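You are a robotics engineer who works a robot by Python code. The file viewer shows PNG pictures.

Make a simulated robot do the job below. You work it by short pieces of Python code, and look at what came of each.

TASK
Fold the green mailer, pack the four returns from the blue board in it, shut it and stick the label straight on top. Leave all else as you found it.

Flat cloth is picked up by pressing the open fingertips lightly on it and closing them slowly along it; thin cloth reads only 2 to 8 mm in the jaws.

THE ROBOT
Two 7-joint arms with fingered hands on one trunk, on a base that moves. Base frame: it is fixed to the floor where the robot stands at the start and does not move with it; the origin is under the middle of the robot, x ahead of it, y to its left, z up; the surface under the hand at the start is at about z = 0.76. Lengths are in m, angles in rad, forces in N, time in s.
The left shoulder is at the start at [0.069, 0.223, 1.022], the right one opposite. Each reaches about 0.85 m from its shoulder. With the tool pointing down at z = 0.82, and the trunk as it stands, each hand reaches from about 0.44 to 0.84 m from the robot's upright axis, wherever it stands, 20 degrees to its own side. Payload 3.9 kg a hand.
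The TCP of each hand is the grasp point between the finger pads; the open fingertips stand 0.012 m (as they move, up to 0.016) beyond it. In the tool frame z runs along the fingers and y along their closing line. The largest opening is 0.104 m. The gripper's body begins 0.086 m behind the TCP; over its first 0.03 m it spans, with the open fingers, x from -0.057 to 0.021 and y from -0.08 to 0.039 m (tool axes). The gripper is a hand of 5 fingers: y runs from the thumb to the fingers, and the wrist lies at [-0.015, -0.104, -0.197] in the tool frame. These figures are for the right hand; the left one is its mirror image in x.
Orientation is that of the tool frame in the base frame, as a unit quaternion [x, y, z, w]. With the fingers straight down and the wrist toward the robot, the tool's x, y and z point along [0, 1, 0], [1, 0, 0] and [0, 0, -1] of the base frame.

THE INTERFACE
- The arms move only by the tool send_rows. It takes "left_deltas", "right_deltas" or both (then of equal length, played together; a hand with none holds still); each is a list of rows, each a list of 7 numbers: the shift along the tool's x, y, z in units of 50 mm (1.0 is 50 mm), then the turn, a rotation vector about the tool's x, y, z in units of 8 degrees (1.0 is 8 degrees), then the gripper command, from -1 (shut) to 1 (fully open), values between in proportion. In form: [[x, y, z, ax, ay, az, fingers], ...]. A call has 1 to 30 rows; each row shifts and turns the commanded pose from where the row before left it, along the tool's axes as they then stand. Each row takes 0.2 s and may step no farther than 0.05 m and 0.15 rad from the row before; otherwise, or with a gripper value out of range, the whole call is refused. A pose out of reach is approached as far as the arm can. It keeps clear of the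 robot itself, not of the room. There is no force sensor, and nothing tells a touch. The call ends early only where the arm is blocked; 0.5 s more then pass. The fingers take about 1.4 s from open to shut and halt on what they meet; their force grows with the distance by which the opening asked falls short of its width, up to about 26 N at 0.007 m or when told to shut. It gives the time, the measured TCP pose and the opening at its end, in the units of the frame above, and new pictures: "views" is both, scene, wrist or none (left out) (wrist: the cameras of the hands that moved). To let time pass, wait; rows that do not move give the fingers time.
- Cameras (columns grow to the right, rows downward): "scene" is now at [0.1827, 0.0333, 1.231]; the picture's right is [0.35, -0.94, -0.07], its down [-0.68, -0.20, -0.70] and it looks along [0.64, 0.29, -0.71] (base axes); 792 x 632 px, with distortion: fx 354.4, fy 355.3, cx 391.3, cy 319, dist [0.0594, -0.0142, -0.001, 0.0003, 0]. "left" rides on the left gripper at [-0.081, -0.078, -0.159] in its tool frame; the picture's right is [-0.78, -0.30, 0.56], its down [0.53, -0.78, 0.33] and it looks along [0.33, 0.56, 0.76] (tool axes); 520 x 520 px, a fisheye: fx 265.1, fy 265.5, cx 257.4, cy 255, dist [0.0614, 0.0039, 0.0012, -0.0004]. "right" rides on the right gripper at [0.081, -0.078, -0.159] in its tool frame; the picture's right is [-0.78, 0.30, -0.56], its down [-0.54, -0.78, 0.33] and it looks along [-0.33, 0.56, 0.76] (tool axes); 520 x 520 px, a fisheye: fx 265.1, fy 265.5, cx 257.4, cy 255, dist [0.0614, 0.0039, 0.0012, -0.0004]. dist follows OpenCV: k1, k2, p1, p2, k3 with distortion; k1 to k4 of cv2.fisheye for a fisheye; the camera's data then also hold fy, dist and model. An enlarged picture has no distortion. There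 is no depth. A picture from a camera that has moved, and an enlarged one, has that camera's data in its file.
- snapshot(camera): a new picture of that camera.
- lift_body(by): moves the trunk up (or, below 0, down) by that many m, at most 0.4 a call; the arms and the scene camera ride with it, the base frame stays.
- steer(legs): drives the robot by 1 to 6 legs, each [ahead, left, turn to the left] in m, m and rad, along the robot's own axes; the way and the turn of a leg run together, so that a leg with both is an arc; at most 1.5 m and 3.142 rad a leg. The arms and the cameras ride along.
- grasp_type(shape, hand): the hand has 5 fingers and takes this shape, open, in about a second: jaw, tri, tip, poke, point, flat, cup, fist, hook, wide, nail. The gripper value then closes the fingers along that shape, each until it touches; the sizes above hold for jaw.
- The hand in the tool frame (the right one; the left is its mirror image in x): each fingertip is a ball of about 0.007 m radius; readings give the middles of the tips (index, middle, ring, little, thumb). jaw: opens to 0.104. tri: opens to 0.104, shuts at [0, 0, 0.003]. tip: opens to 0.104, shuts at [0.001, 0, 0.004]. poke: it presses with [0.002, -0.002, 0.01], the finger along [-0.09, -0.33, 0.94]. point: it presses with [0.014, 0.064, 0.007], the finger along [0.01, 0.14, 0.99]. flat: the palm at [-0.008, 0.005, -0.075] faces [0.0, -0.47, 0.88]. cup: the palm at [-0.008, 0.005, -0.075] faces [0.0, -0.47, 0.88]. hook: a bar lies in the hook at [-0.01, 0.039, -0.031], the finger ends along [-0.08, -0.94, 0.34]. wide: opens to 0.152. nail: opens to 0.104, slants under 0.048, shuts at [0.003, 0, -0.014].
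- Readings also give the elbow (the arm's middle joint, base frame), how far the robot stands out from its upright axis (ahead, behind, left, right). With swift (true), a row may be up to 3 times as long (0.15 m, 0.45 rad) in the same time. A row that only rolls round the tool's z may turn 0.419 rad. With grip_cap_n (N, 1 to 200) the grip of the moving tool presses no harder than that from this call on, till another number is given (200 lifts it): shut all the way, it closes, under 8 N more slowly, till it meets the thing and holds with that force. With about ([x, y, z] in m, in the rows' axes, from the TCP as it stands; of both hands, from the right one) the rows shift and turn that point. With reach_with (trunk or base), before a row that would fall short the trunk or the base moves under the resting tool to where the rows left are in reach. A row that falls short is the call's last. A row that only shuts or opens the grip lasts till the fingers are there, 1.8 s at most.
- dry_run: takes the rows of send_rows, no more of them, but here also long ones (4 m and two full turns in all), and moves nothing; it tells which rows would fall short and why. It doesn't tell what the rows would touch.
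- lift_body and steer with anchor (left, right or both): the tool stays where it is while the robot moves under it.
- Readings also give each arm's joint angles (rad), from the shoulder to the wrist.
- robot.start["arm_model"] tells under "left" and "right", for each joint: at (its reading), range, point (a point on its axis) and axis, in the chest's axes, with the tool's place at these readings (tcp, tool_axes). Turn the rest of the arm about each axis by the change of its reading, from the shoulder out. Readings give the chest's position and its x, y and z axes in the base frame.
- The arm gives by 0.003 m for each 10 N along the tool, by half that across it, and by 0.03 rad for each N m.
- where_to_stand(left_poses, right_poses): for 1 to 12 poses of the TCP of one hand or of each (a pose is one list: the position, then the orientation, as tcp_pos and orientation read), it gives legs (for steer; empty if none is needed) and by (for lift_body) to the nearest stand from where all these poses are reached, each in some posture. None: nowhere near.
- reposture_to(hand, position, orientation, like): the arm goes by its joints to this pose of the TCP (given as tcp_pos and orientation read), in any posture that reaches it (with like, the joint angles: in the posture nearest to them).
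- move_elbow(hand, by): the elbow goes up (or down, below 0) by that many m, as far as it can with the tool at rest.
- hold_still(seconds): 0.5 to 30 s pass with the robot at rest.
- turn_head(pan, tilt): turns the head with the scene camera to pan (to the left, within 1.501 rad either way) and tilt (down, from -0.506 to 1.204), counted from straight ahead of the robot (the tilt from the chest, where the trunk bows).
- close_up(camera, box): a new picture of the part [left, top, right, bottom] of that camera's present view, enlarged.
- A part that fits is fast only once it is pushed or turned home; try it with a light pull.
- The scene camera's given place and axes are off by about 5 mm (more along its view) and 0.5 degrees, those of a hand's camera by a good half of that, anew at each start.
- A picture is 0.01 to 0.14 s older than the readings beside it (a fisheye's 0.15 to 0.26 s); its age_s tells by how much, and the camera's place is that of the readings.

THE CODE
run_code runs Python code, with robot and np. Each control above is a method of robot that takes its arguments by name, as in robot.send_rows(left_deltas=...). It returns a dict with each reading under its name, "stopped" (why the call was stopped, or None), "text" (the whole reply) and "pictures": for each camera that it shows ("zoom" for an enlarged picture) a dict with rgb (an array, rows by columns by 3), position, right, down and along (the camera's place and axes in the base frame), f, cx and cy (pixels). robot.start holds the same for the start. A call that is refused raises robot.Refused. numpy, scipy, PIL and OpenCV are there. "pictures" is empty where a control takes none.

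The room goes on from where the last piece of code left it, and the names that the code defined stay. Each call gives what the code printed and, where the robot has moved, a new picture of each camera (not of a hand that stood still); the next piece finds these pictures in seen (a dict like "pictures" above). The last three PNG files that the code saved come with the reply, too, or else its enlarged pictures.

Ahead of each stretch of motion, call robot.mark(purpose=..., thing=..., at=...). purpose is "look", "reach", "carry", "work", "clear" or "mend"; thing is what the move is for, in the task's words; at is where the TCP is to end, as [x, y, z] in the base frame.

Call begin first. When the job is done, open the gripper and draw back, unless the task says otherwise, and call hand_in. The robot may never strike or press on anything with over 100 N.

Request:
begin()

```text
The code runs in /workdir/runs/start0.
clock: 0.0
left_tcp_pos: [0.4505, 0.2788, 0.897]
left_orientation: [0.707, 0.707, 0.0, -0.002]
left_grip_width: 0.1039
left_shape: jaw
left_fingertips: [[-0.0067, 0.0577, 0.0031], [0.0117, 0.0584, 0.0035], [0.0282, 0.0597, 0.0001], [0.0426, 0.0568, -0.0186], [0.0, -0.0582, 0.0016]]
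left_joint angles: [1.061, 1.045, -0.408, 2.306, 1.075, -1.792, 0.843]
left_elbow: [0.2111, 0.5037, 0.9245]
right_tcp_pos: [0.6075, -0.1545, 0.9677]
right_orientation: [0.707, 0.707, -0.001, -0.001]
right_grip_width: 0.1036
right_shape: jaw
right_fingertips: [[0.0056, 0.0588, 0.003], [-0.0113, 0.059, 0.0046], [-0.0287, 0.0588, -0.0006], [-0.0433, 0.0572, -0.0185], [0.0011, -0.0594, 0.0031]]
right_joint angles: [1.731, 0.585, -1.035, 1.648, -2.129, 1.702, -2.272]
right_elbow: [0.3521, -0.3911, 1.0197]
trunk travel left (down, up): [-0.15, 0.241]
robot x, y, heading: [-0.0014, -0.0014, -0.001]
stands out: [0.683, 0.432, 0.583, 0.467]
chest position: [0.0312, 0.003, 1.0297]
chest axes: [[0.9781, -0.0001, -0.2079], [0.0, 1.0, -0.0007], [0.2079, 0.0007, 0.9781]]
head pan, tilt: [0.361, 0.593]
at 0 s; pictures: scene, right, left
```

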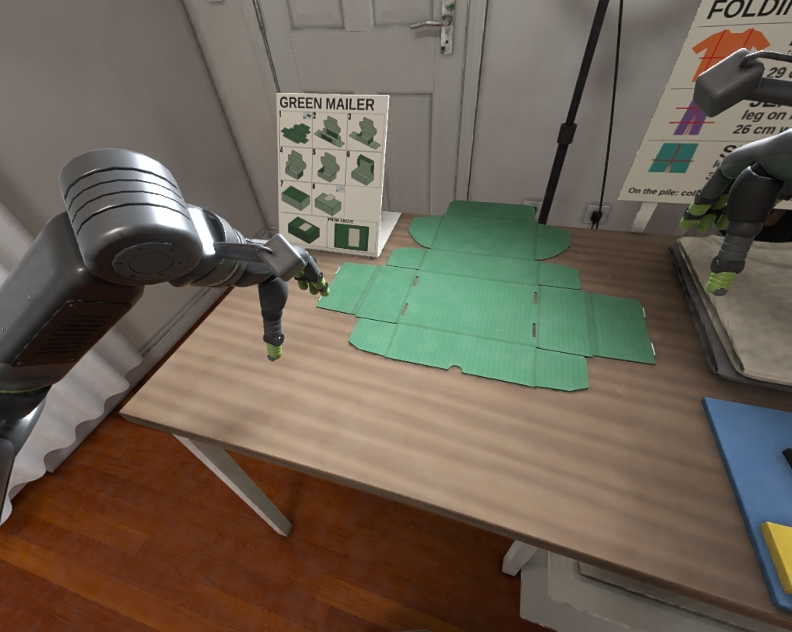

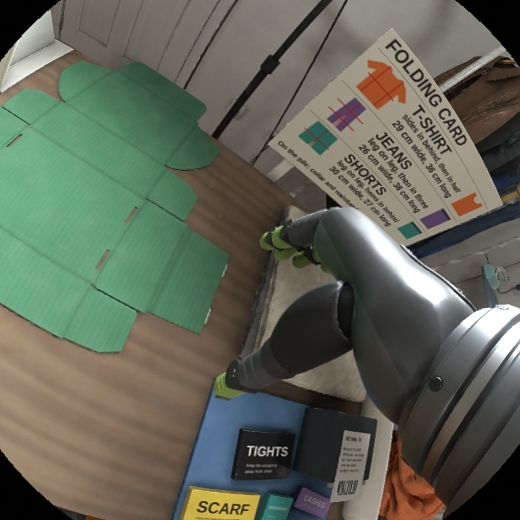

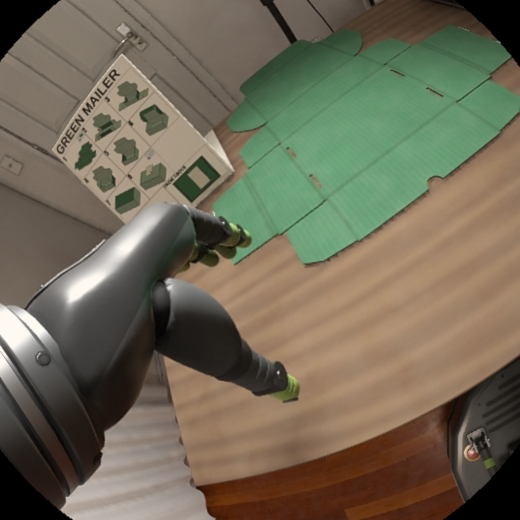

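```python
import json
print({k:v for k,v in robot.start.items() if k not in('pictures','text')})
print(robot.start['pictures']['scene'].keys())
a=robot.close_up(camera='scene',box=[260,85,410,265])
from PIL import Image
Image.fromarray(a['pictures']['zoom']['rgb']).save('card.png')
print(a['text'])
b=robot.close_up(camera='scene',box=[300,180,680,410])
Image.fromarray(b['pictures']['zoom']['rgb']).save('flat.png')
```

```text
{'stopped': None, 'clock': 0.0, 'left_tcp_pos': [0.4505, 0.2788, 0.897], 'left_orientation': [0.707, 0.707, 0.0, -0.002], 'left_grip_width': 0.1039, 'left_shape': 'jaw', 'left_fingertips': [[-0.0067, 0.0577, 0.0031], [0.0117, 0.0584, 0.0035], [0.0282, 0.0597, 0.0001], [0.0426, 0.0568, -0.0186], [0.0, -0.0582, 0.0016]], 'left_joint angles': [1.061, 1.045, -0.408, 2.306, 1.075, -1.792, 0.843], 'left_elbow': [0.2111, 0.5037, 0.9245], 'right_tcp_pos': [0.6075, -0.1545, 0.9677], 'right_orientation': [0.707, 0.707, -0.001, -0.001], 'right_grip_width': 0.1036, 'right_shape': 'jaw', 'right_fingertips': [[0.0056, 0.0588, 0.003], [-0.0113, 0.059, 0.0046], [-0.0287, 0.0588, -0.0006], [-0.0433, 0.0572, -0.0185], [0.0011, -0.0594, 0.0031]], 'right_joint angles': [1.731, 0.585, -1.035, 1.648, -2.129, 1.702, -2.272], 'right_elbow': [0.3521, -0.3911, 1.0197], 'trunk travel left (down, up)': [-0.15, 0.241], 'robot x, y, heading': [-0.0014, -0.0014, -0.001], 'stands out': [0.683, 0.432, 0.583, 0.467], 'chest position': [0.0312, 0.003, 1.0297], 'chest axes': [[0.9781, -0.0001, -0.2079], [0.0, 1.0, -0.0007], [0.2079, 0.0007, 0.9781]], 'head pan, tilt': [0.361, 0.593], 'arm_model': {'left': {'at': [1.06081, 1.04563, -0.40841, 2.30575, 1.076, -1.79193, 0.84247], 'range': [[-1.15192, 2.96706], [-0.40143, 2.56563], [-2.56563, 2.56563], [0.03491, 2.51327], [-2.86234, 2.86234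], [-2.00713, 2.00713], [-3.00197, 3.00197]], 'point': [[0.0376, 0.1528, 0.0004], [0.0376, 0.2223, 0.0004], [0.0806, 0.3074, -0.0235], [0.196, 0.5019, -0.0665], [0.2377, 0.4415, -0.0003], [0.2912, 0.2918, 0.1301], [0.3327, 0.2918, 0.094]], 'axis': [[0.0001, -1.0, -0.0007], [0.4862, -0.0005, 0.8738], [-0.438, -0.8654, 0.2432], [0.5008, -0.4596, -0.7335], [-0.2601, 0.7284, -0.6339], [-0.4887, -0.6655, -0.5642], [-0.7554, -0.0007, 0.6552]], 'slides': [False, False, False, False, False, False, False], 'tcp': [0.4345, 0.2769, -0.041], 'tool_axes': [[-0.0004, 1.0, 0.0006], [0.9779, 0.0002, 0.209], [0.209, 0.0007, -0.9779]]}, 'right': {'at': [1.73119, 0.58434, -1.03498, 1.64759, -2.1286, 1.70117, -2.27242], 'range': [[-1.15192, 2.96706], [-0.40143, 2.56563], [-2.56563, 2.56563], [0.03491, 2.51327], [-2.86234, 2.86234], [-2.00713, 2.00713], [-3.00197, 3.00197]], 'point': [[0.0376, -0.1543, 0.0002], [0.0376, -0.2238, 0.0001], [0.1185, -0.278, 0.0134], [0.315, -0.3901, 0.0559], [0.3631, -0.3267, 0.1145], [0.4291, -0.1711, 0.2315], [0.4706, -0.171, 0.1955]], 'axis': [[0.0001, -1.0, -0.0007], [0.1619, 0.0007, -0.9868], [0.8232, -0.5516, 0.1346], [-0.417, -0.4265, 0.8026], [0.3209, 0.7571, 0.569], [-0.5006, 0.6456, -0.5766], [0.7554, 0.0005, -0.6553]], 'slides': [False, False, False, False, False, False, False], 'tcp': [0.5724, -0.1559, 0.0604], 'tool_axes': [[-0.0002, 1.0, 0.0005], [0.9779, 0.0001, 0.2089], [0.2089, 0.0006, -0.9779]]}}}
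dict_keys(['position', 'right', 'down', 'along', 'f', 'cx', 'cy', 'fy', 'dist', 'model', 'age_s', 'rgb'])
3.62 times; it has an f, cx and cy of its own
at 0 s; pictures: card.png, flat.png
```

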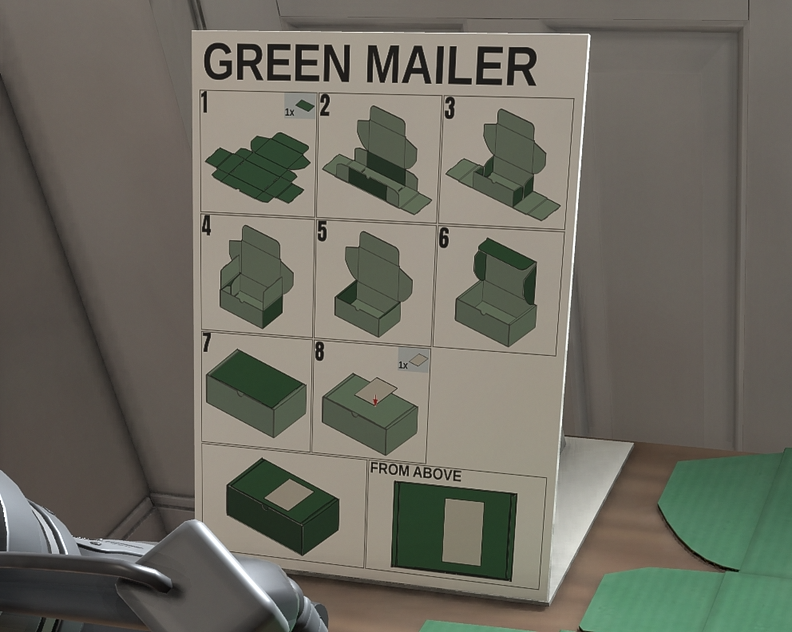

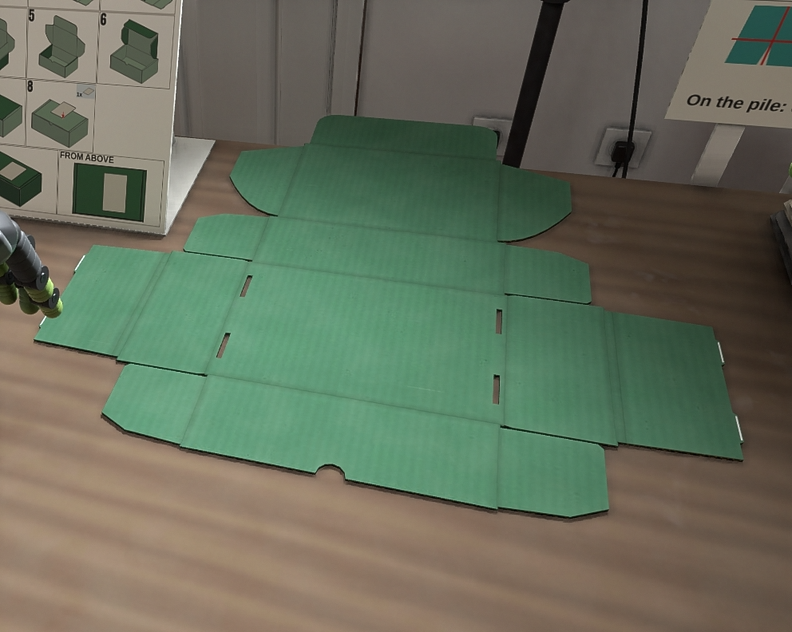

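```python
a=robot.close_up(camera='scene',box=[275,106,390,186])
Image.fromarray(a['pictures']['zoom']['rgb']).save('card1.png')
a=robot.close_up(camera='scene',box=[275,180,390,260])
Image.fromarray(a['pictures']['zoom']['rgb']).save('card2.png')
a=robot.close_up(camera='right',box=[160,370,400,520])
Image.fromarray(a['pictures']['zoom']['rgb']).save('ret.png')
```

```text
at 0 s; pictures: card1.png, card2.png, ret.png
```

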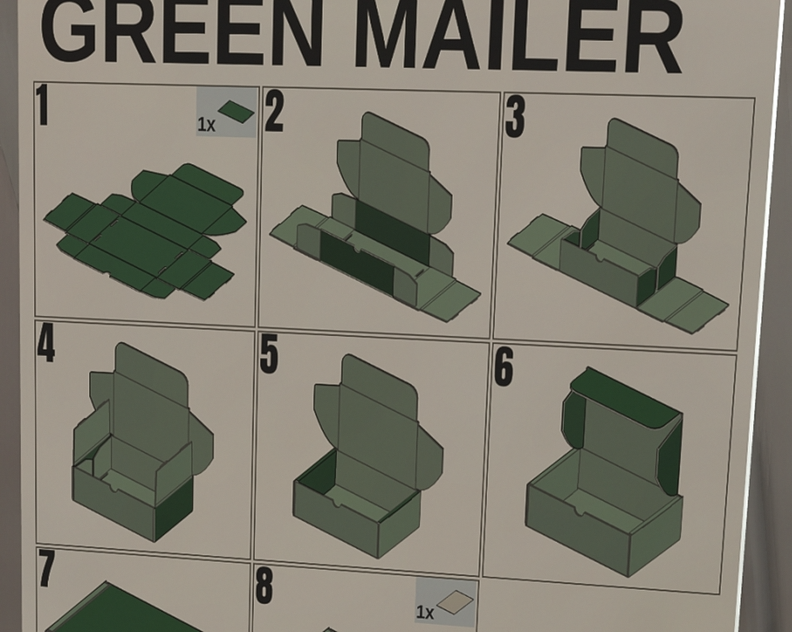

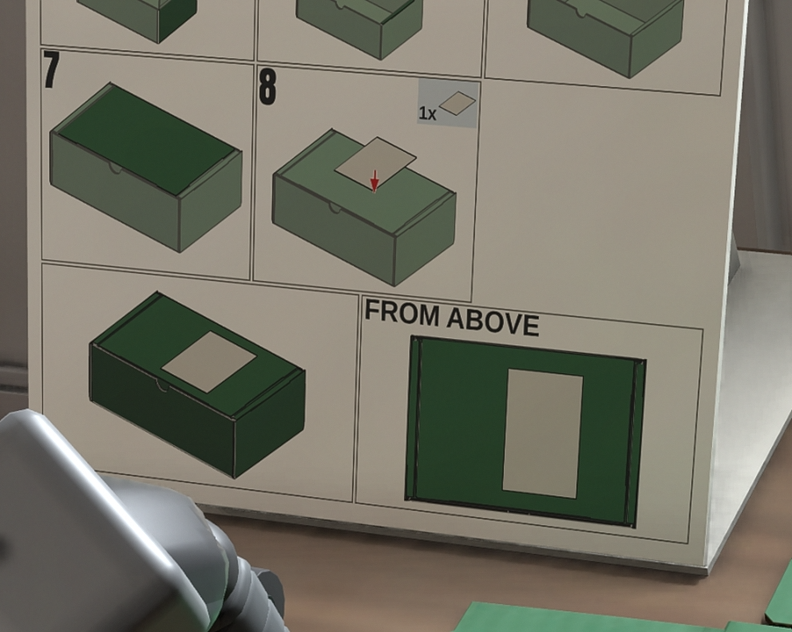

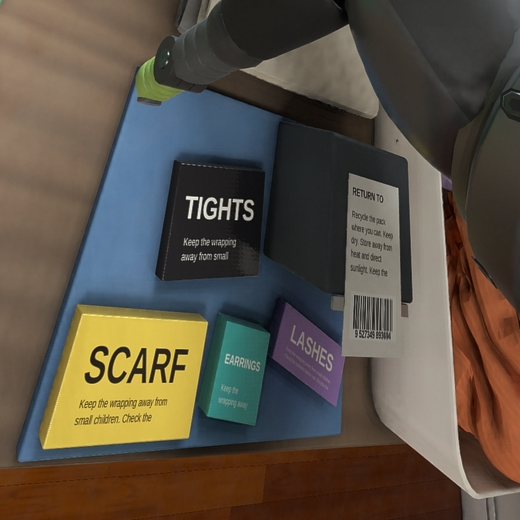

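```python
open('/workdir/lib.py','w').write('''
import numpy as np, cv2
from PIL import Image, ImageDraw
from scipy.spatial.transform import Rotation as Rot
np.set_printoptions(precision=4,suppress=True,linewidth=160)
def camR(p): return np.array([p['right'],p['down'],p['along']],float)
def K(p): return np.array([[p['f'],0,p['cx']],[0,p.get('fy',p['f']),p['cy']],[0,0,1]],float)
def isfish(p): return 'fish' in str(p.get('model',''))
def ray(p,uv):
    uv=np.array(uv,float).reshape(-1,1,2)
    d=p.get('dist')
    if d is None: n=np.stack([(uv[:,0,0]-p['cx'])/p['f'],(uv[:,0,1]-p['cy'])/p.get('fy',p['f'])],1)
    elif isfish(p): n=cv2.fisheye.undistortPoints(uv,K(p),np.array(d,float)[:4])[:,0]
    else: n=cv2.undistortPoints(uv,K(p),np.array(d,float))[:,0]
    v=np.c_[n,np.ones(len(n))]@camR(p)
    return v/np.linalg.norm(v,axis=1,keepdims=True)
def onz(p,uv,z):
    v=ray(p,uv);o=np.array(p['position'])
    r=o+v*((z-o[2])/v[:,2])[:,None]
    return r[0] if np.ndim(uv)==1 else r
def onplane(p,uv,pt,n):
    v=ray(p,uv);o=np.array(p['position']);n=np.array(n,float)
    r=o+v*(((np.array(pt)-o)@n)/(v@n))[:,None]
    return r[0] if np.ndim(uv)==1 else r
def proj(p,X):
    X=np.array(X,float);one=X.ndim==1;X=X.reshape(-1,3)
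    c=(X-np.array(p['position']))@camR(p).T
    d=p.get('dist')
    if d is None: r=np.c_[c[:,0]/c[:,2]*p['f']+p['cx'],c[:,1]/c[:,2]*p.get('fy',p['f'])+p['cy']]
    elif isfish(p):
        rr=np.hypot(c[:,0],c[:,1])+1e-12;th=np.arctan2(rr,c[:,2]);k=d
        td=th*(1+k[0]*th**2+k[1]*th**4+k[2]*th**6+k[3]*th**8)
        r=np.c_[c[:,0]/rr*td*p['f']+p['cx'],c[:,1]/rr*td*p['fy']+p['cy']]
    else: r=cv2.projectPoints(c.reshape(-1,1,3),np.zeros(3),np.zeros(3),K(p),np.array(d,float))[0][:,0]
    return r[0] if one else r
def tri(obs):
    A=np.zeros((3,3));b=np.zeros(3);L=[]
    for p,uv in obs:
        v=ray(p,uv)[0];o=np.array(p['position']);M=np.eye(3)-np.outer(v,v);A+=M;b+=M@o;L.append((M,o))
    x=np.linalg.solve(A,b)
    return x,[round(float(np.linalg.norm(M@(x-o))),4) for M,o in L]
def ortho(p,z,x0,x1,y0,y1,s=1500,grid=0.05):
    # top view; up = +x, left = +y
    H=int((x1-x0)*s);W=int((y1-y0)*s)
    xs=x1-(np.arange(H)+.5)/s;ys=y1-(np.arange(W)+.5)/s
    X,Y=np.meshgrid(xs,ys,indexing='ij')
    P=np.c_[X.ravel(),Y.ravel(),np.full(X.size,z)]
    c=(P-np.array(p['position']))@camR(p).T
    d=p.get('dist')
    if d is not None and not isfish(p):
        x=c[:,0]/c[:,2];y=c[:,1]/c[:,2];r2=x*x+y*y;k=d
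        f=1+k[0]*r2+k[1]*r2*r2+k[4]*r2**3
        uv=np.c_[(x*f+2*k[2]*x*y+k[3]*(r2+2*x*x))*p['f']+p['cx'],(y*f+k[2]*(r2+2*y*y)+2*k[3]*x*y)*p['fy']+p['cy']]
        uv[r2>3]=-9
    else: uv=proj(p,P)
    uv[c[:,2]<0.01]=-9
    uv=uv.reshape(H,W,2).astype(np.float32)
    im=Image.fromarray(cv2.remap(np.ascontiguousarray(p['rgb']),uv[...,0].copy(),uv[...,1].copy(),cv2.INTER_CUBIC))
    if grid:
        D=ImageDraw.Draw(im)
        for x in np.arange(np.ceil(x0/grid-1e-6)*grid,x1,grid):
            D.text((2,(x1-x)*s-11),'%.2f'%x,fill=(255,255,0))
            for y in np.arange(np.ceil(y0/grid-1e-6)*grid,y1,grid):
                u,v=(y1-y)*s,(x1-x)*s
                D.line([u-3,v,u+3,v],fill=(255,255,0));D.line([u,v-3,u,v+3],fill=(255,255,0))
        for y in np.arange(np.ceil(y0/grid-1e-6)*grid,y1,grid): D.text(((y1-y)*s+2,2),'%.2f'%y,fill=(255,255,0))
    return im
''')
exec(open('/workdir/lib.py').read())
S0=robot.start['pictures']
flat=b['pictures']['zoom']
zr=robot.close_up(camera='right',box=[0,40,320,360])['pictures']['zoom']
zl=robot.close_up(camera='left',box=[200,0,520,320])['pictures']['zoom']
Image.fromarray(zr['rgb']).resize((1040,1040),Image.BICUBIC).save('zr.png')
Image.fromarray(zl['rgb']).resize((1040,1040),Image.BICUBIC).save('zl.png')
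ret0=a['pictures']['zoom']
robot.mark(purpose='look',thing='the returns and the label',at=[0.6075,-0.1545,0.9677])
r=robot.turn_head(pan=-0.55,tilt=0.75)
S1=r['pictures']['scene']
print(r['text'])
```

```text
clock: 1.6
left_tcp_pos: [0.4505, 0.2791, 0.8968]
left_orientation: [0.707, 0.707, -0.001, -0.001]
left_grip_width: 0.1039
left_shape: jaw
left_fingertips: [[-0.0067, 0.0577, 0.0031], [0.0117, 0.0584, 0.0035], [0.0282, 0.0597, 0.0001], [0.0426, 0.0568, -0.0186], [0.0, -0.0582, 0.0016]]
left_joint angles: [1.059, 1.047, -0.408, 2.306, 1.077, -1.791, 0.841]
left_elbow: [0.2111, 0.5037, 0.9245]
right_tcp_pos: [0.6076, -0.1542, 0.9676]
right_orientation: [0.707, 0.707, -0.002, -0.001]
right_grip_width: 0.1036
right_shape: jaw
right_fingertips: [[0.0056, 0.0588, 0.003], [-0.0113, 0.059, 0.0046], [-0.0287, 0.0588, -0.0006], [-0.0433, 0.0572, -0.0185], [0.0011, -0.0594, 0.0031]]
right_joint angles: [1.731, 0.583, -1.035, 1.646, -2.129, 1.702, -2.272]
right_elbow: [0.3521, -0.3911, 1.0197]
trunk travel left (down, up): [-0.15, 0.241]
robot x, y, heading: [-0.0014, -0.0014, -0.001]
stands out: [0.683, 0.432, 0.583, 0.467]
chest position: [0.0312, 0.003, 1.0297]
chest axes: [[0.9781, -0.0001, -0.2079], [0.0, 1.0, -0.0007], [0.2079, 0.0006, 0.9781]]
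head pan, tilt: [-0.548, 0.752]
at 2 s; pictures: scene, zr.png, zl.png
```

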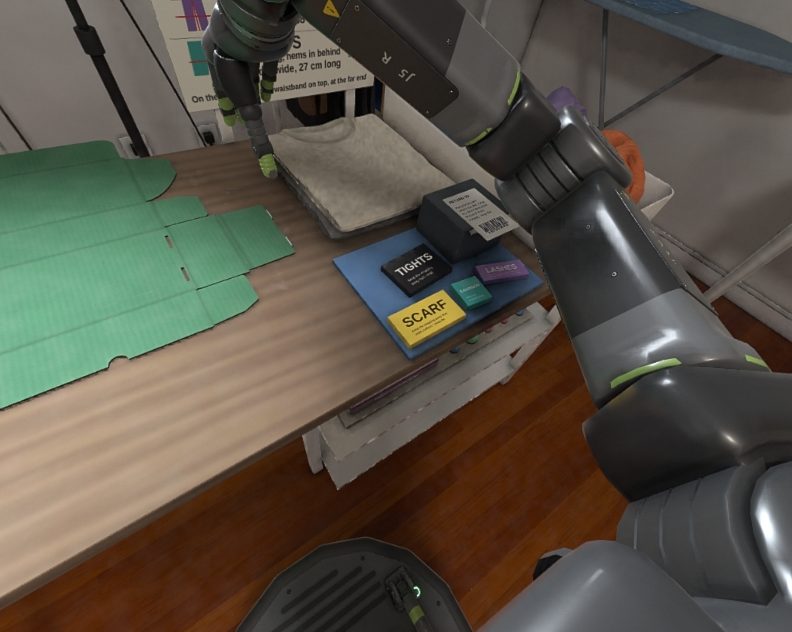

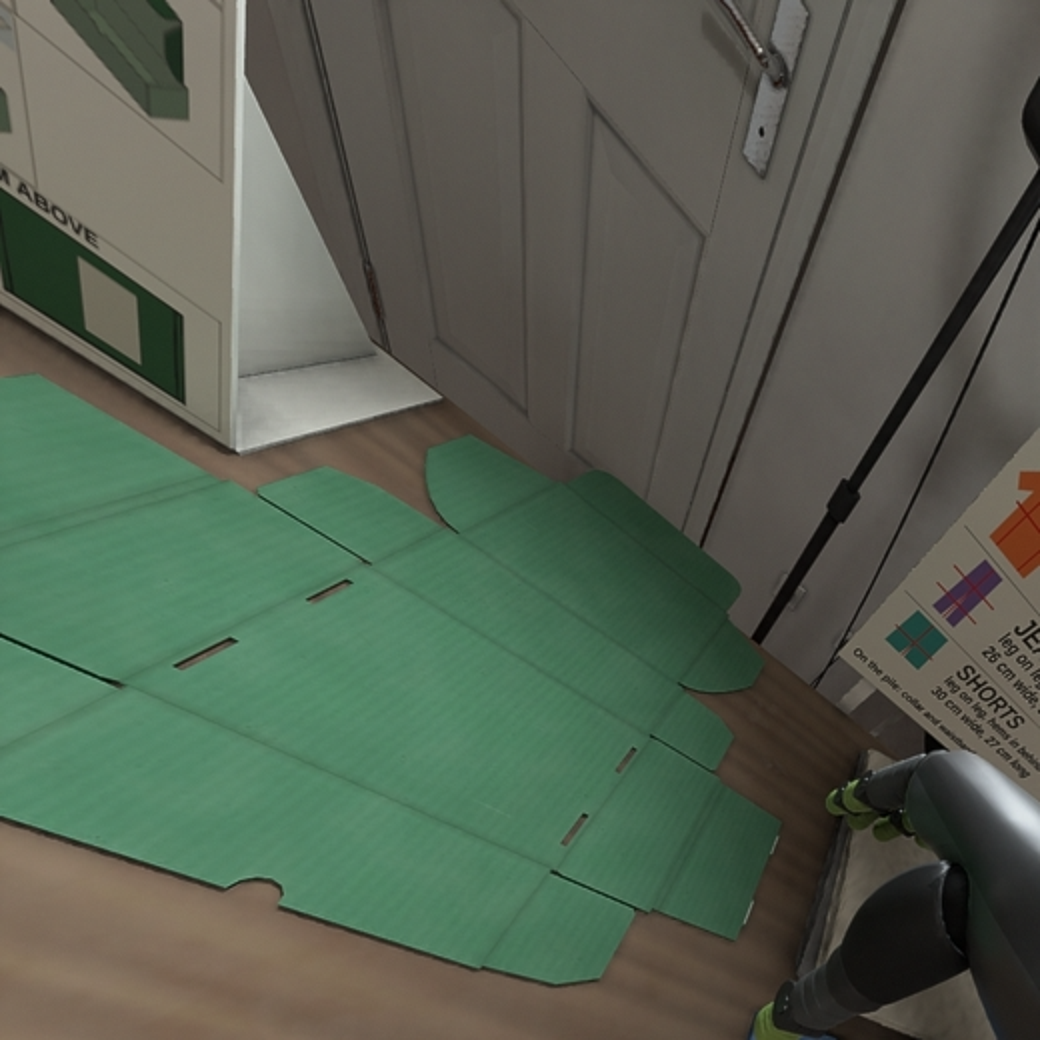

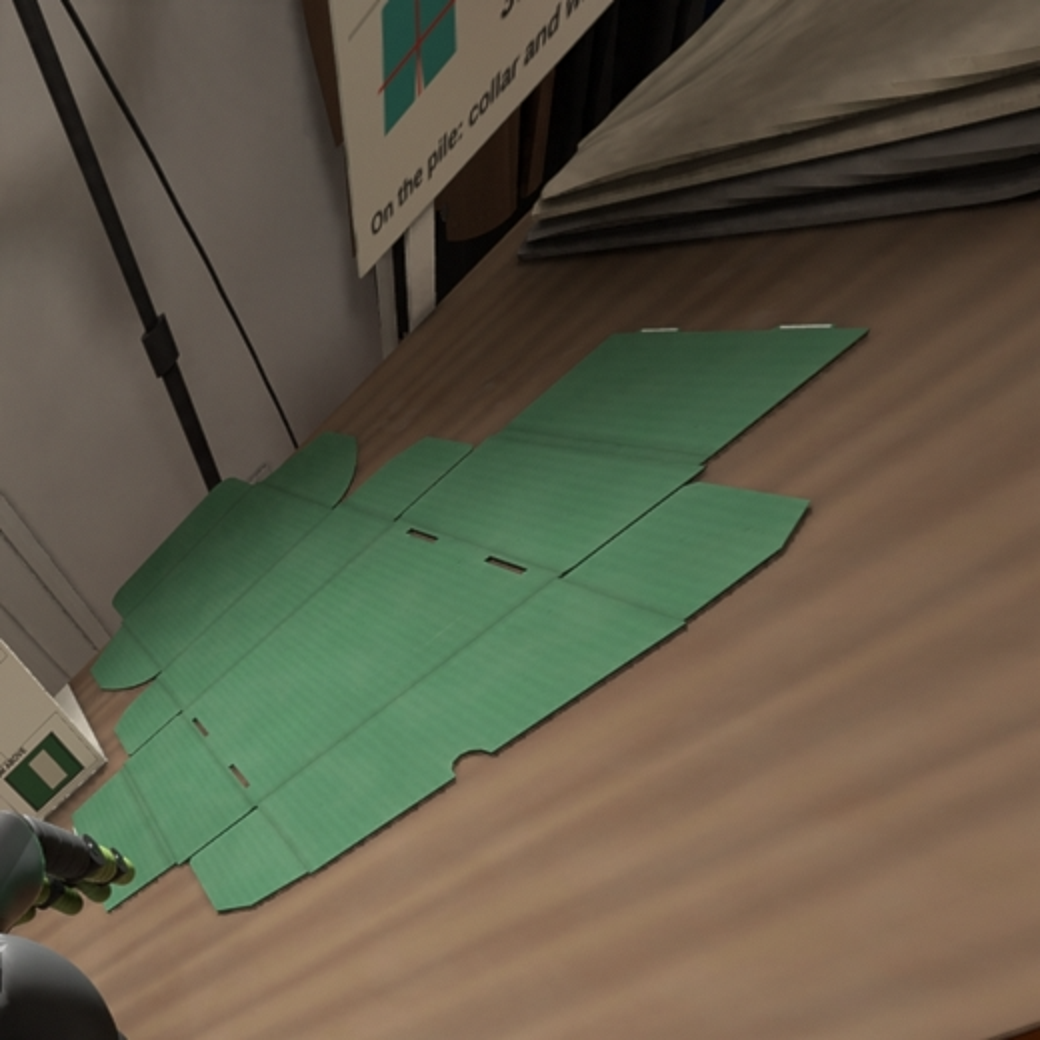

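```python
h=lambda u,v:(u/2,v/2)
# floor corners & others: scene zoom, right zoom, left zoom
pts={'FR':((500,425),h(553,872),h(562,577)),'BR':((506,294),h(651,736),h(397,519)),'FL':((207,376),h(123,686),h(257,807)),'BL':((252,261),h(371,564),h(182,712)),
'innerR_front':((743,460),h(736,940),h(868,327)),'earR tip':((608,511),h(602,978),h(808,500))}
for k,(s,r_,l_) in pts.items():
    print(k,tri([(flat,s),(zr,r_),(zl,l_)]),tri([(zr,r_),(zl,l_)]))
ortho(flat,0.763,0.45,1.1,-0.2,0.6,s=1500).save('o1.png')
ortho(S1,0.76,0.25,1.05,-0.7,0.2,s=1200).save('o2.png')
zz=robot.close_up(camera='scene',box=[320,170,560,370])['pictures']['zoom'];ret1=zz
Image.fromarray(zz['rgb']).save('ret1.png')
```

```text
FR (array([ 0.6017, -0.0296,  0.7727]), [0.0058, 0.0042, 0.0022]) (array([ 0.6024, -0.0334,  0.769 ]), [0.0, 0.0])
BR (array([ 0.7553, -0.0214,  0.7748]), [0.0063, 0.0046, 0.0022]) (array([ 0.7573, -0.0251,  0.7706]), [0.0006, 0.0006])
FL (array([0.5917, 0.2035, 0.7687]), [0.0063, 0.0035, 0.0031]) (array([0.5919, 0.2003, 0.7674]), [0.0003, 0.0003])
BL (array([0.75  , 0.2123, 0.7687]), [0.0077, 0.0045, 0.0034]) (array([0.7497, 0.2087, 0.7668]), [0.0007, 0.0007])
innerR_front (array([ 0.6174, -0.1894,  0.7746]), [0.0027, 0.0023, 0.0011]) (array([ 0.6183, -0.1926,  0.7723]), [0.0001, 0.0001])
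earR tip (array([ 0.5485, -0.1039,  0.7711]), [0.0039, 0.0029, 0.0013]) (array([ 0.549 , -0.1068,  0.77  ]), [0.0001, 0.0001])
at 2 s; pictures: o1.png, o2.png, ret1.png
```

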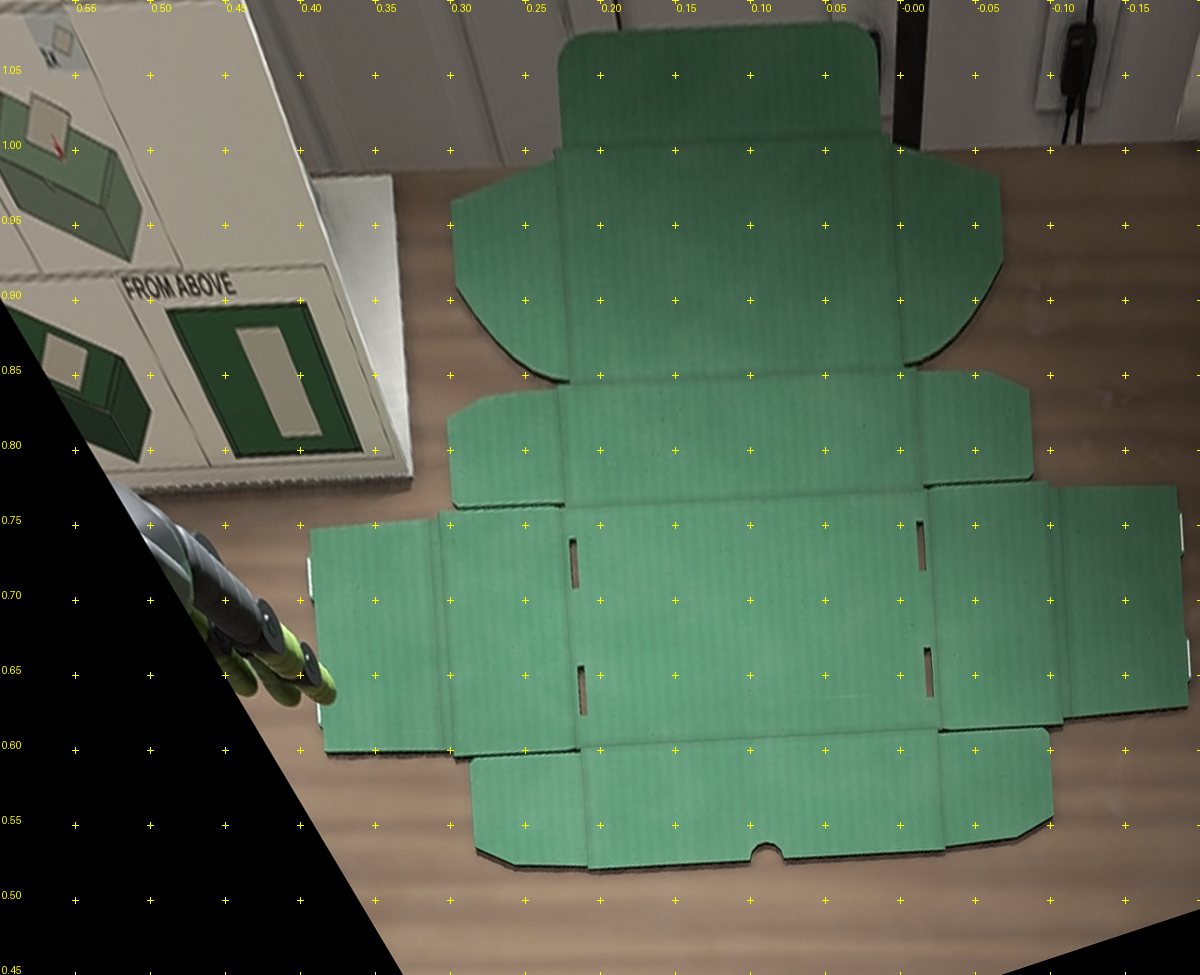

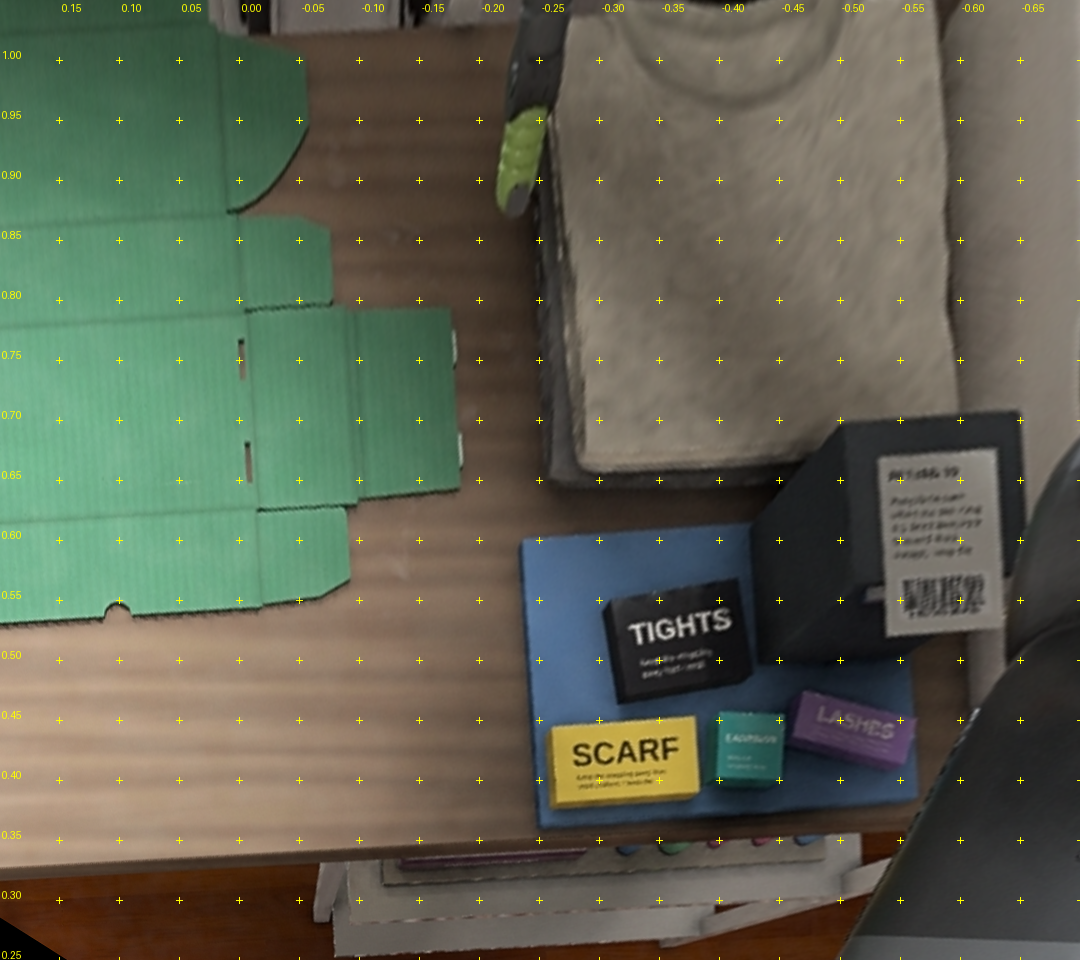

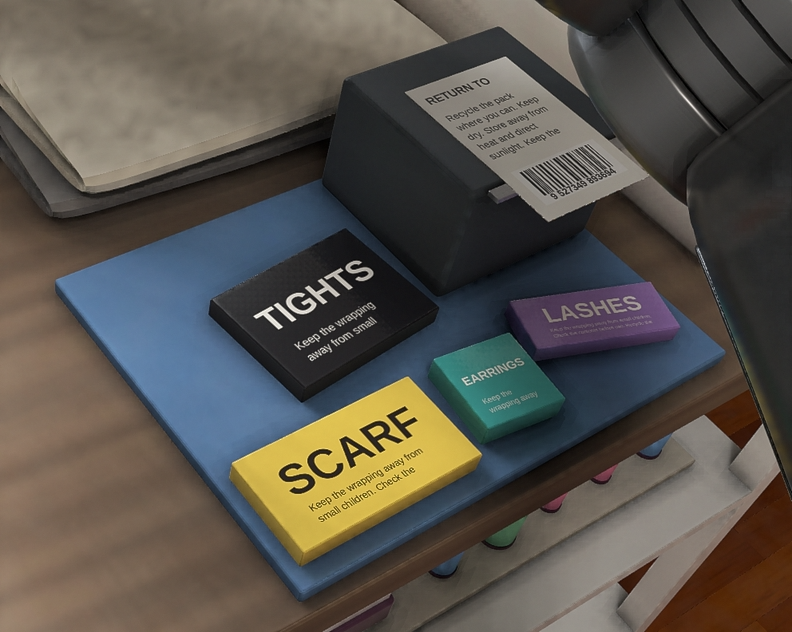

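```python
z1=robot.close_up(camera='right',box=[200,340,290,430])['pictures']['zoom']
z2=robot.close_up(camera='right',box=[250,200,340,290])['pictures']['zoom']
z3=robot.close_up(camera='scene',box=[180,40,350,190])['pictures']['zoom']
z4=robot.close_up(camera='left',box=[230,340,320,430])['pictures']['zoom']
z5=robot.close_up(camera='left',box=[175,195,265,285])['pictures']['zoom']
Image.fromarray(np.vstack([np.hstack([z1['rgb'],z2['rgb']]),np.hstack([z4['rgb'],z5['rgb']])])).save('n1.png')
Image.fromarray(z3['rgb']).save('n2.png')
def posR(r,h): return np.array(r[h+'_tcp_pos']),Rot.from_quat(r[h+'_orientation'])
p,R=posR(r,'right');print(R.as_matrix())
for c in 'right','left':
    u=proj(S0[c],posR(robot.start,c)[0]+posR(robot.start,c)[1].apply(robot.start[c+'_fingertips']));print(u)
```

```text
[[-0.      1.     -0.0042]
 [ 1.     -0.     -0.0014]
 [-0.0014 -0.0042 -1.    ]]
[[266.2571 239.6511]
 [279.9348 250.8638]
 [298.0253 259.6195]
 [323.4779 263.3456]
 [220.8159 379.8721]]
[[248.7881 241.6017]
 [232.7423 252.7533]
 [216.3317 260.2431]
 [190.7444 264.6757]
 [289.3293 380.3464]]
at 2 s; pictures: n1.png, n2.png
```

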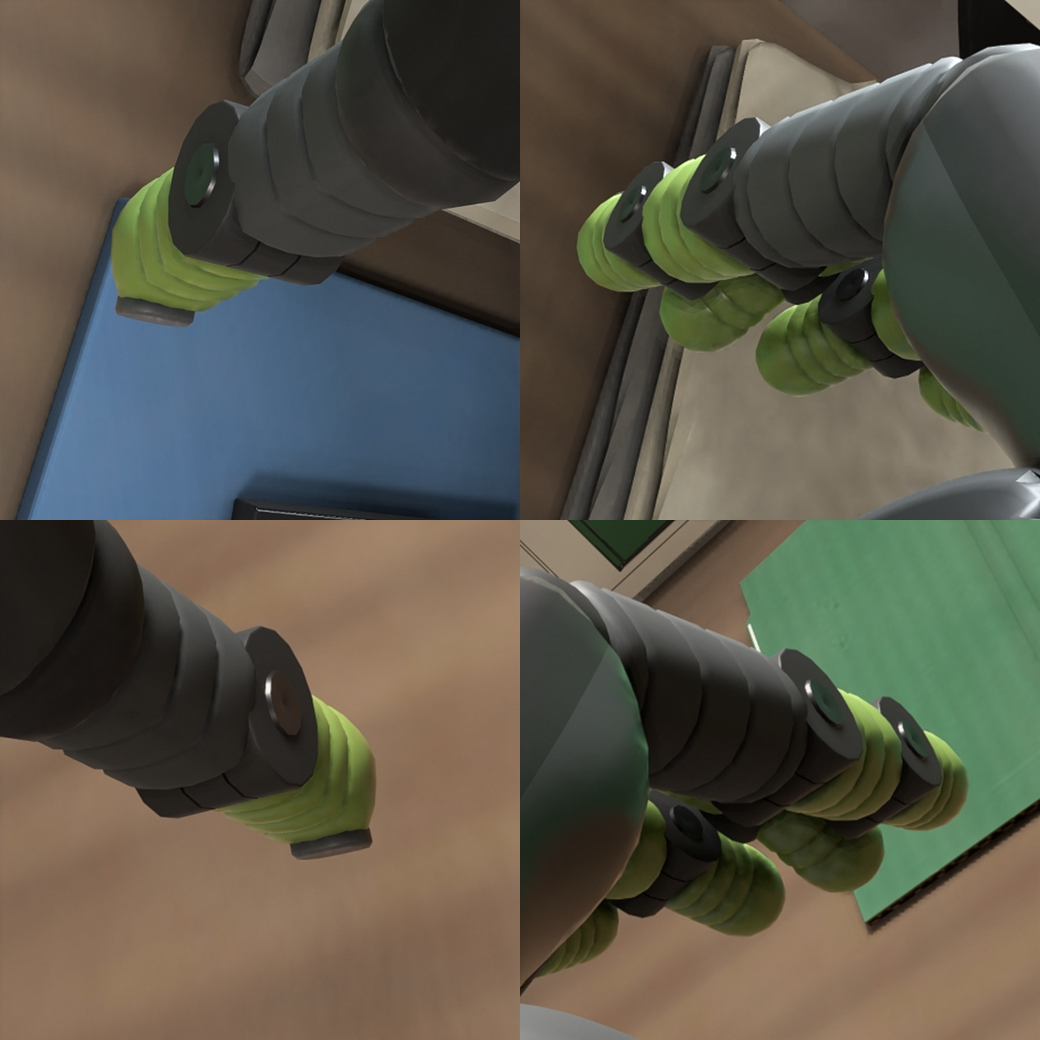

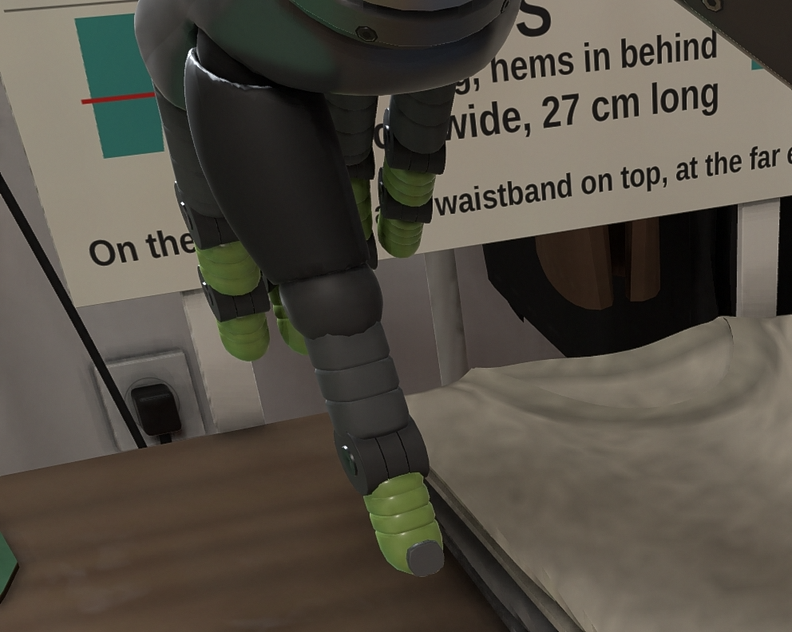

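```python
def zoomat(cam,X,half,base=None):
    base=base or robot.snapshot(camera=cam)['pictures'][cam]
    u=proj(base,X);H,W=base['rgb'].shape[:2]
    hw=half*W/H
    l=min(max(u[0]-hw,0),W-2*hw);t=min(max(u[1]-half,0),H-2*half)
    z=robot.close_up(camera=cam,box=[int(l),int(t),int(l+2*hw),int(t+2*half)])['pictures']['zoom']
    z['cam']=cam;z['baseR']=camR(base)
    return z
feat={'sRF':(0.645,-0.024),'sRB':(0.73,-0.019),'sLF':(0.632,0.203),'sLB':(0.718,0.209),'notch':(0.527,0.083),'earRF':(0.552,-0.103),'inRF':(0.622,-0.19),'inRB':(0.768,-0.185),'earLF':(0.527,0.278),'wingR':(0.85,-0.015),'wingL':(0.838,0.225),'earLB':(0.755,0.29)}
Z={}
base={c:robot.snapshot(camera=c)['pictures'][c] for c in('scene','left','right')}
for k,(x,y) in feat.items():
    for c in base:
        u=proj(base[c],[x,y,0.765]);H,W=base[c]['rgb'].shape[:2]
        if 8<u[0]<W-8 and 8<u[1]<H-8:
            Z[k,c]=zoomat(c,[x,y,0.765],50,base[c])
    Z[k,'scene0']=flat
rows=[]
for c in('scene0','scene','left','right'):
    row=[]
    for k,(x,y) in feat.items():
        row.append(np.array(ortho(Z[k,c],0.765,x-0.03,x+0.03,y-0.03,y+0.03,s=2500,grid=0).resize((150,150))) if (k,c) in Z else np.zeros((150,150,3),np.uint8))
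    rows.append(np.hstack(row))
Image.fromarray(np.vstack(rows)).save('cal.png')
```

```text
at 2 s; pictures: cal.png
```

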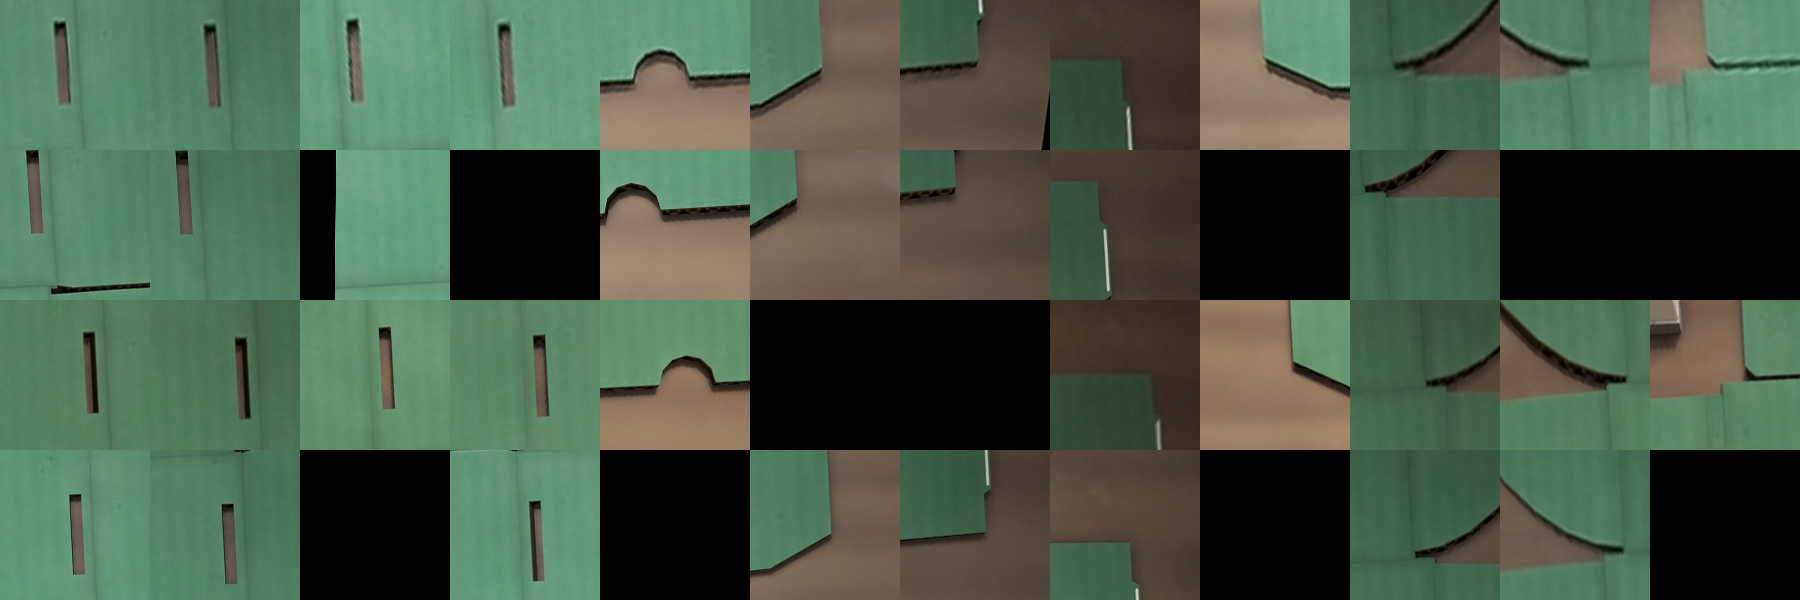

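```python
robot.mark(purpose='look',thing='the green mailer',at=[0.6075,-0.1545,0.9677])
r=robot.turn_head(pan=0.15,tilt=0.72)
S2=r['pictures']['scene']
for k,(x,y) in feat.items():
    Z[k,'scene2']=zoomat('scene',[x,y,0.765],50,S2)
    Z[k,'scene0']=dict(flat,cam='scene',baseR=camR(S0['scene']))
def gm(im):
    f=np.array(im).astype(np.float32)
    g=f[...,1]-f[...,0]
    return np.clip(g/np.percentile(g,80),0,1)
OBS=[]
for k,(x,y) in feat.items():
    ref=gm(ortho(Z[k,'scene2'],0.765,x-0.04,x+0.04,y-0.04,y+0.04,s=4000,grid=0))
    # centre the template on the feature
    gy,gx=np.gradient(cv2.GaussianBlur(ref,(0,0),2));
    T=ref[80:240,80:240]
    for c in('scene0','scene','scene2','left','right'):
        if (k,c) not in Z: continue
        im=gm(ortho(Z[k,c],0.765,x-0.04,x+0.04,y-0.04,y+0.04,s=4000,grid=0))
        m=cv2.matchTemplate(im,T,cv2.TM_CCOEFF_NORMED);_,mx,_,loc=cv2.minMaxLoc(m)
        dx=-(loc[1]-80)/4000;dy=-(loc[0]-80)/4000
        print(k,c,round(mx,3),dx,dy)
        if mx>0.93: OBS.append((k,c,Z[k,c],proj(Z[k,c],[x+dx,y+dy,0.765])))
```

```text
sRF scene0 0.983 -0.00325 -0.00275
sRF scene 0.993 0.00525 0.00825
sRF scene2 1.0 0.0 0.0
sRF left 0.991 -0.00675 -0.01425
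sRF right 0.994 -0.01125 -0.00875
sRB scene0 0.977 -0.00375 -0.003
sRB scene 0.995 0.0055 0.00825
sRB scene2 1.0 0.0 0.0
sRB left 0.989 -0.00825 -0.015
sRB right 0.993 -0.01425 -0.00975
sLF scene0 0.978 -0.00325 -0.004
sLF scene 0.608 0.00575 0.007
sLF scene2 1.0 0.0 0.0
sLF left 0.995 -0.006 -0.0165
sLB scene0 0.976 -0.00375 -0.00425
sLB scene2 1.0 0.0 0.0
sLB left 0.993 -0.00775 -0.01775
sLB right 0.99 -0.0135 -0.01625
notch scene0 0.994 -0.00275 -0.0035
notch scene 0.999 0.004 0.008
notch scene2 1.0 0.0 0.0
notch left 0.999 -0.005 -0.014
earRF scene0 0.996 -0.003 -0.00225
earRF scene 0.009 0.02 -0.01525
earRF scene2 1.0 0.0 0.0
earRF right 0.999 -0.009 -0.006
inRF scene0 0.992 -0.003 -0.00175
inRF scene 0.098 0.019 -0.02
inRF scene2 1.0 0.0 0.0
inRF right 0.998 -0.01175 -0.0045
inRB scene0 0.993 -0.0045 -0.00175
inRB scene 0.999 0.0075 0.00725
inRB scene2 1.0 0.0 0.0
inRB left 0.99 -0.01025 -0.0135
inRB right 0.998 -0.01675 -0.0055
earLF scene0 0.995 -0.003 -0.0045
earLF scene2 1.0 0.0 0.0
earLF left 0.999 -0.00425 -0.016
wingR scene0 0.98 -0.005 -0.00275
wingR scene 0.997 0.00625 0.00875
wingR scene2 1.0 0.0 0.0
wingR left 0.992 -0.01175 -0.016
wingR right 0.995 -0.02 -0.01175
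wingL scene0 0.959 -0.005 -0.004
wingL scene2 1.0 0.0 0.0
wingL left 0.994 -0.011 -0.0195
wingL right 0.976 -0.0195 -0.018
earLB scene0 0.929 -0.0045 -0.005
earLB scene2 1.0 0.0 0.0
earLB left 0.994 -0.009 -0.01975
at 3 s; pictures: scene, 056_zoom.png, 057_zoom.png, 058_zoom.png
```

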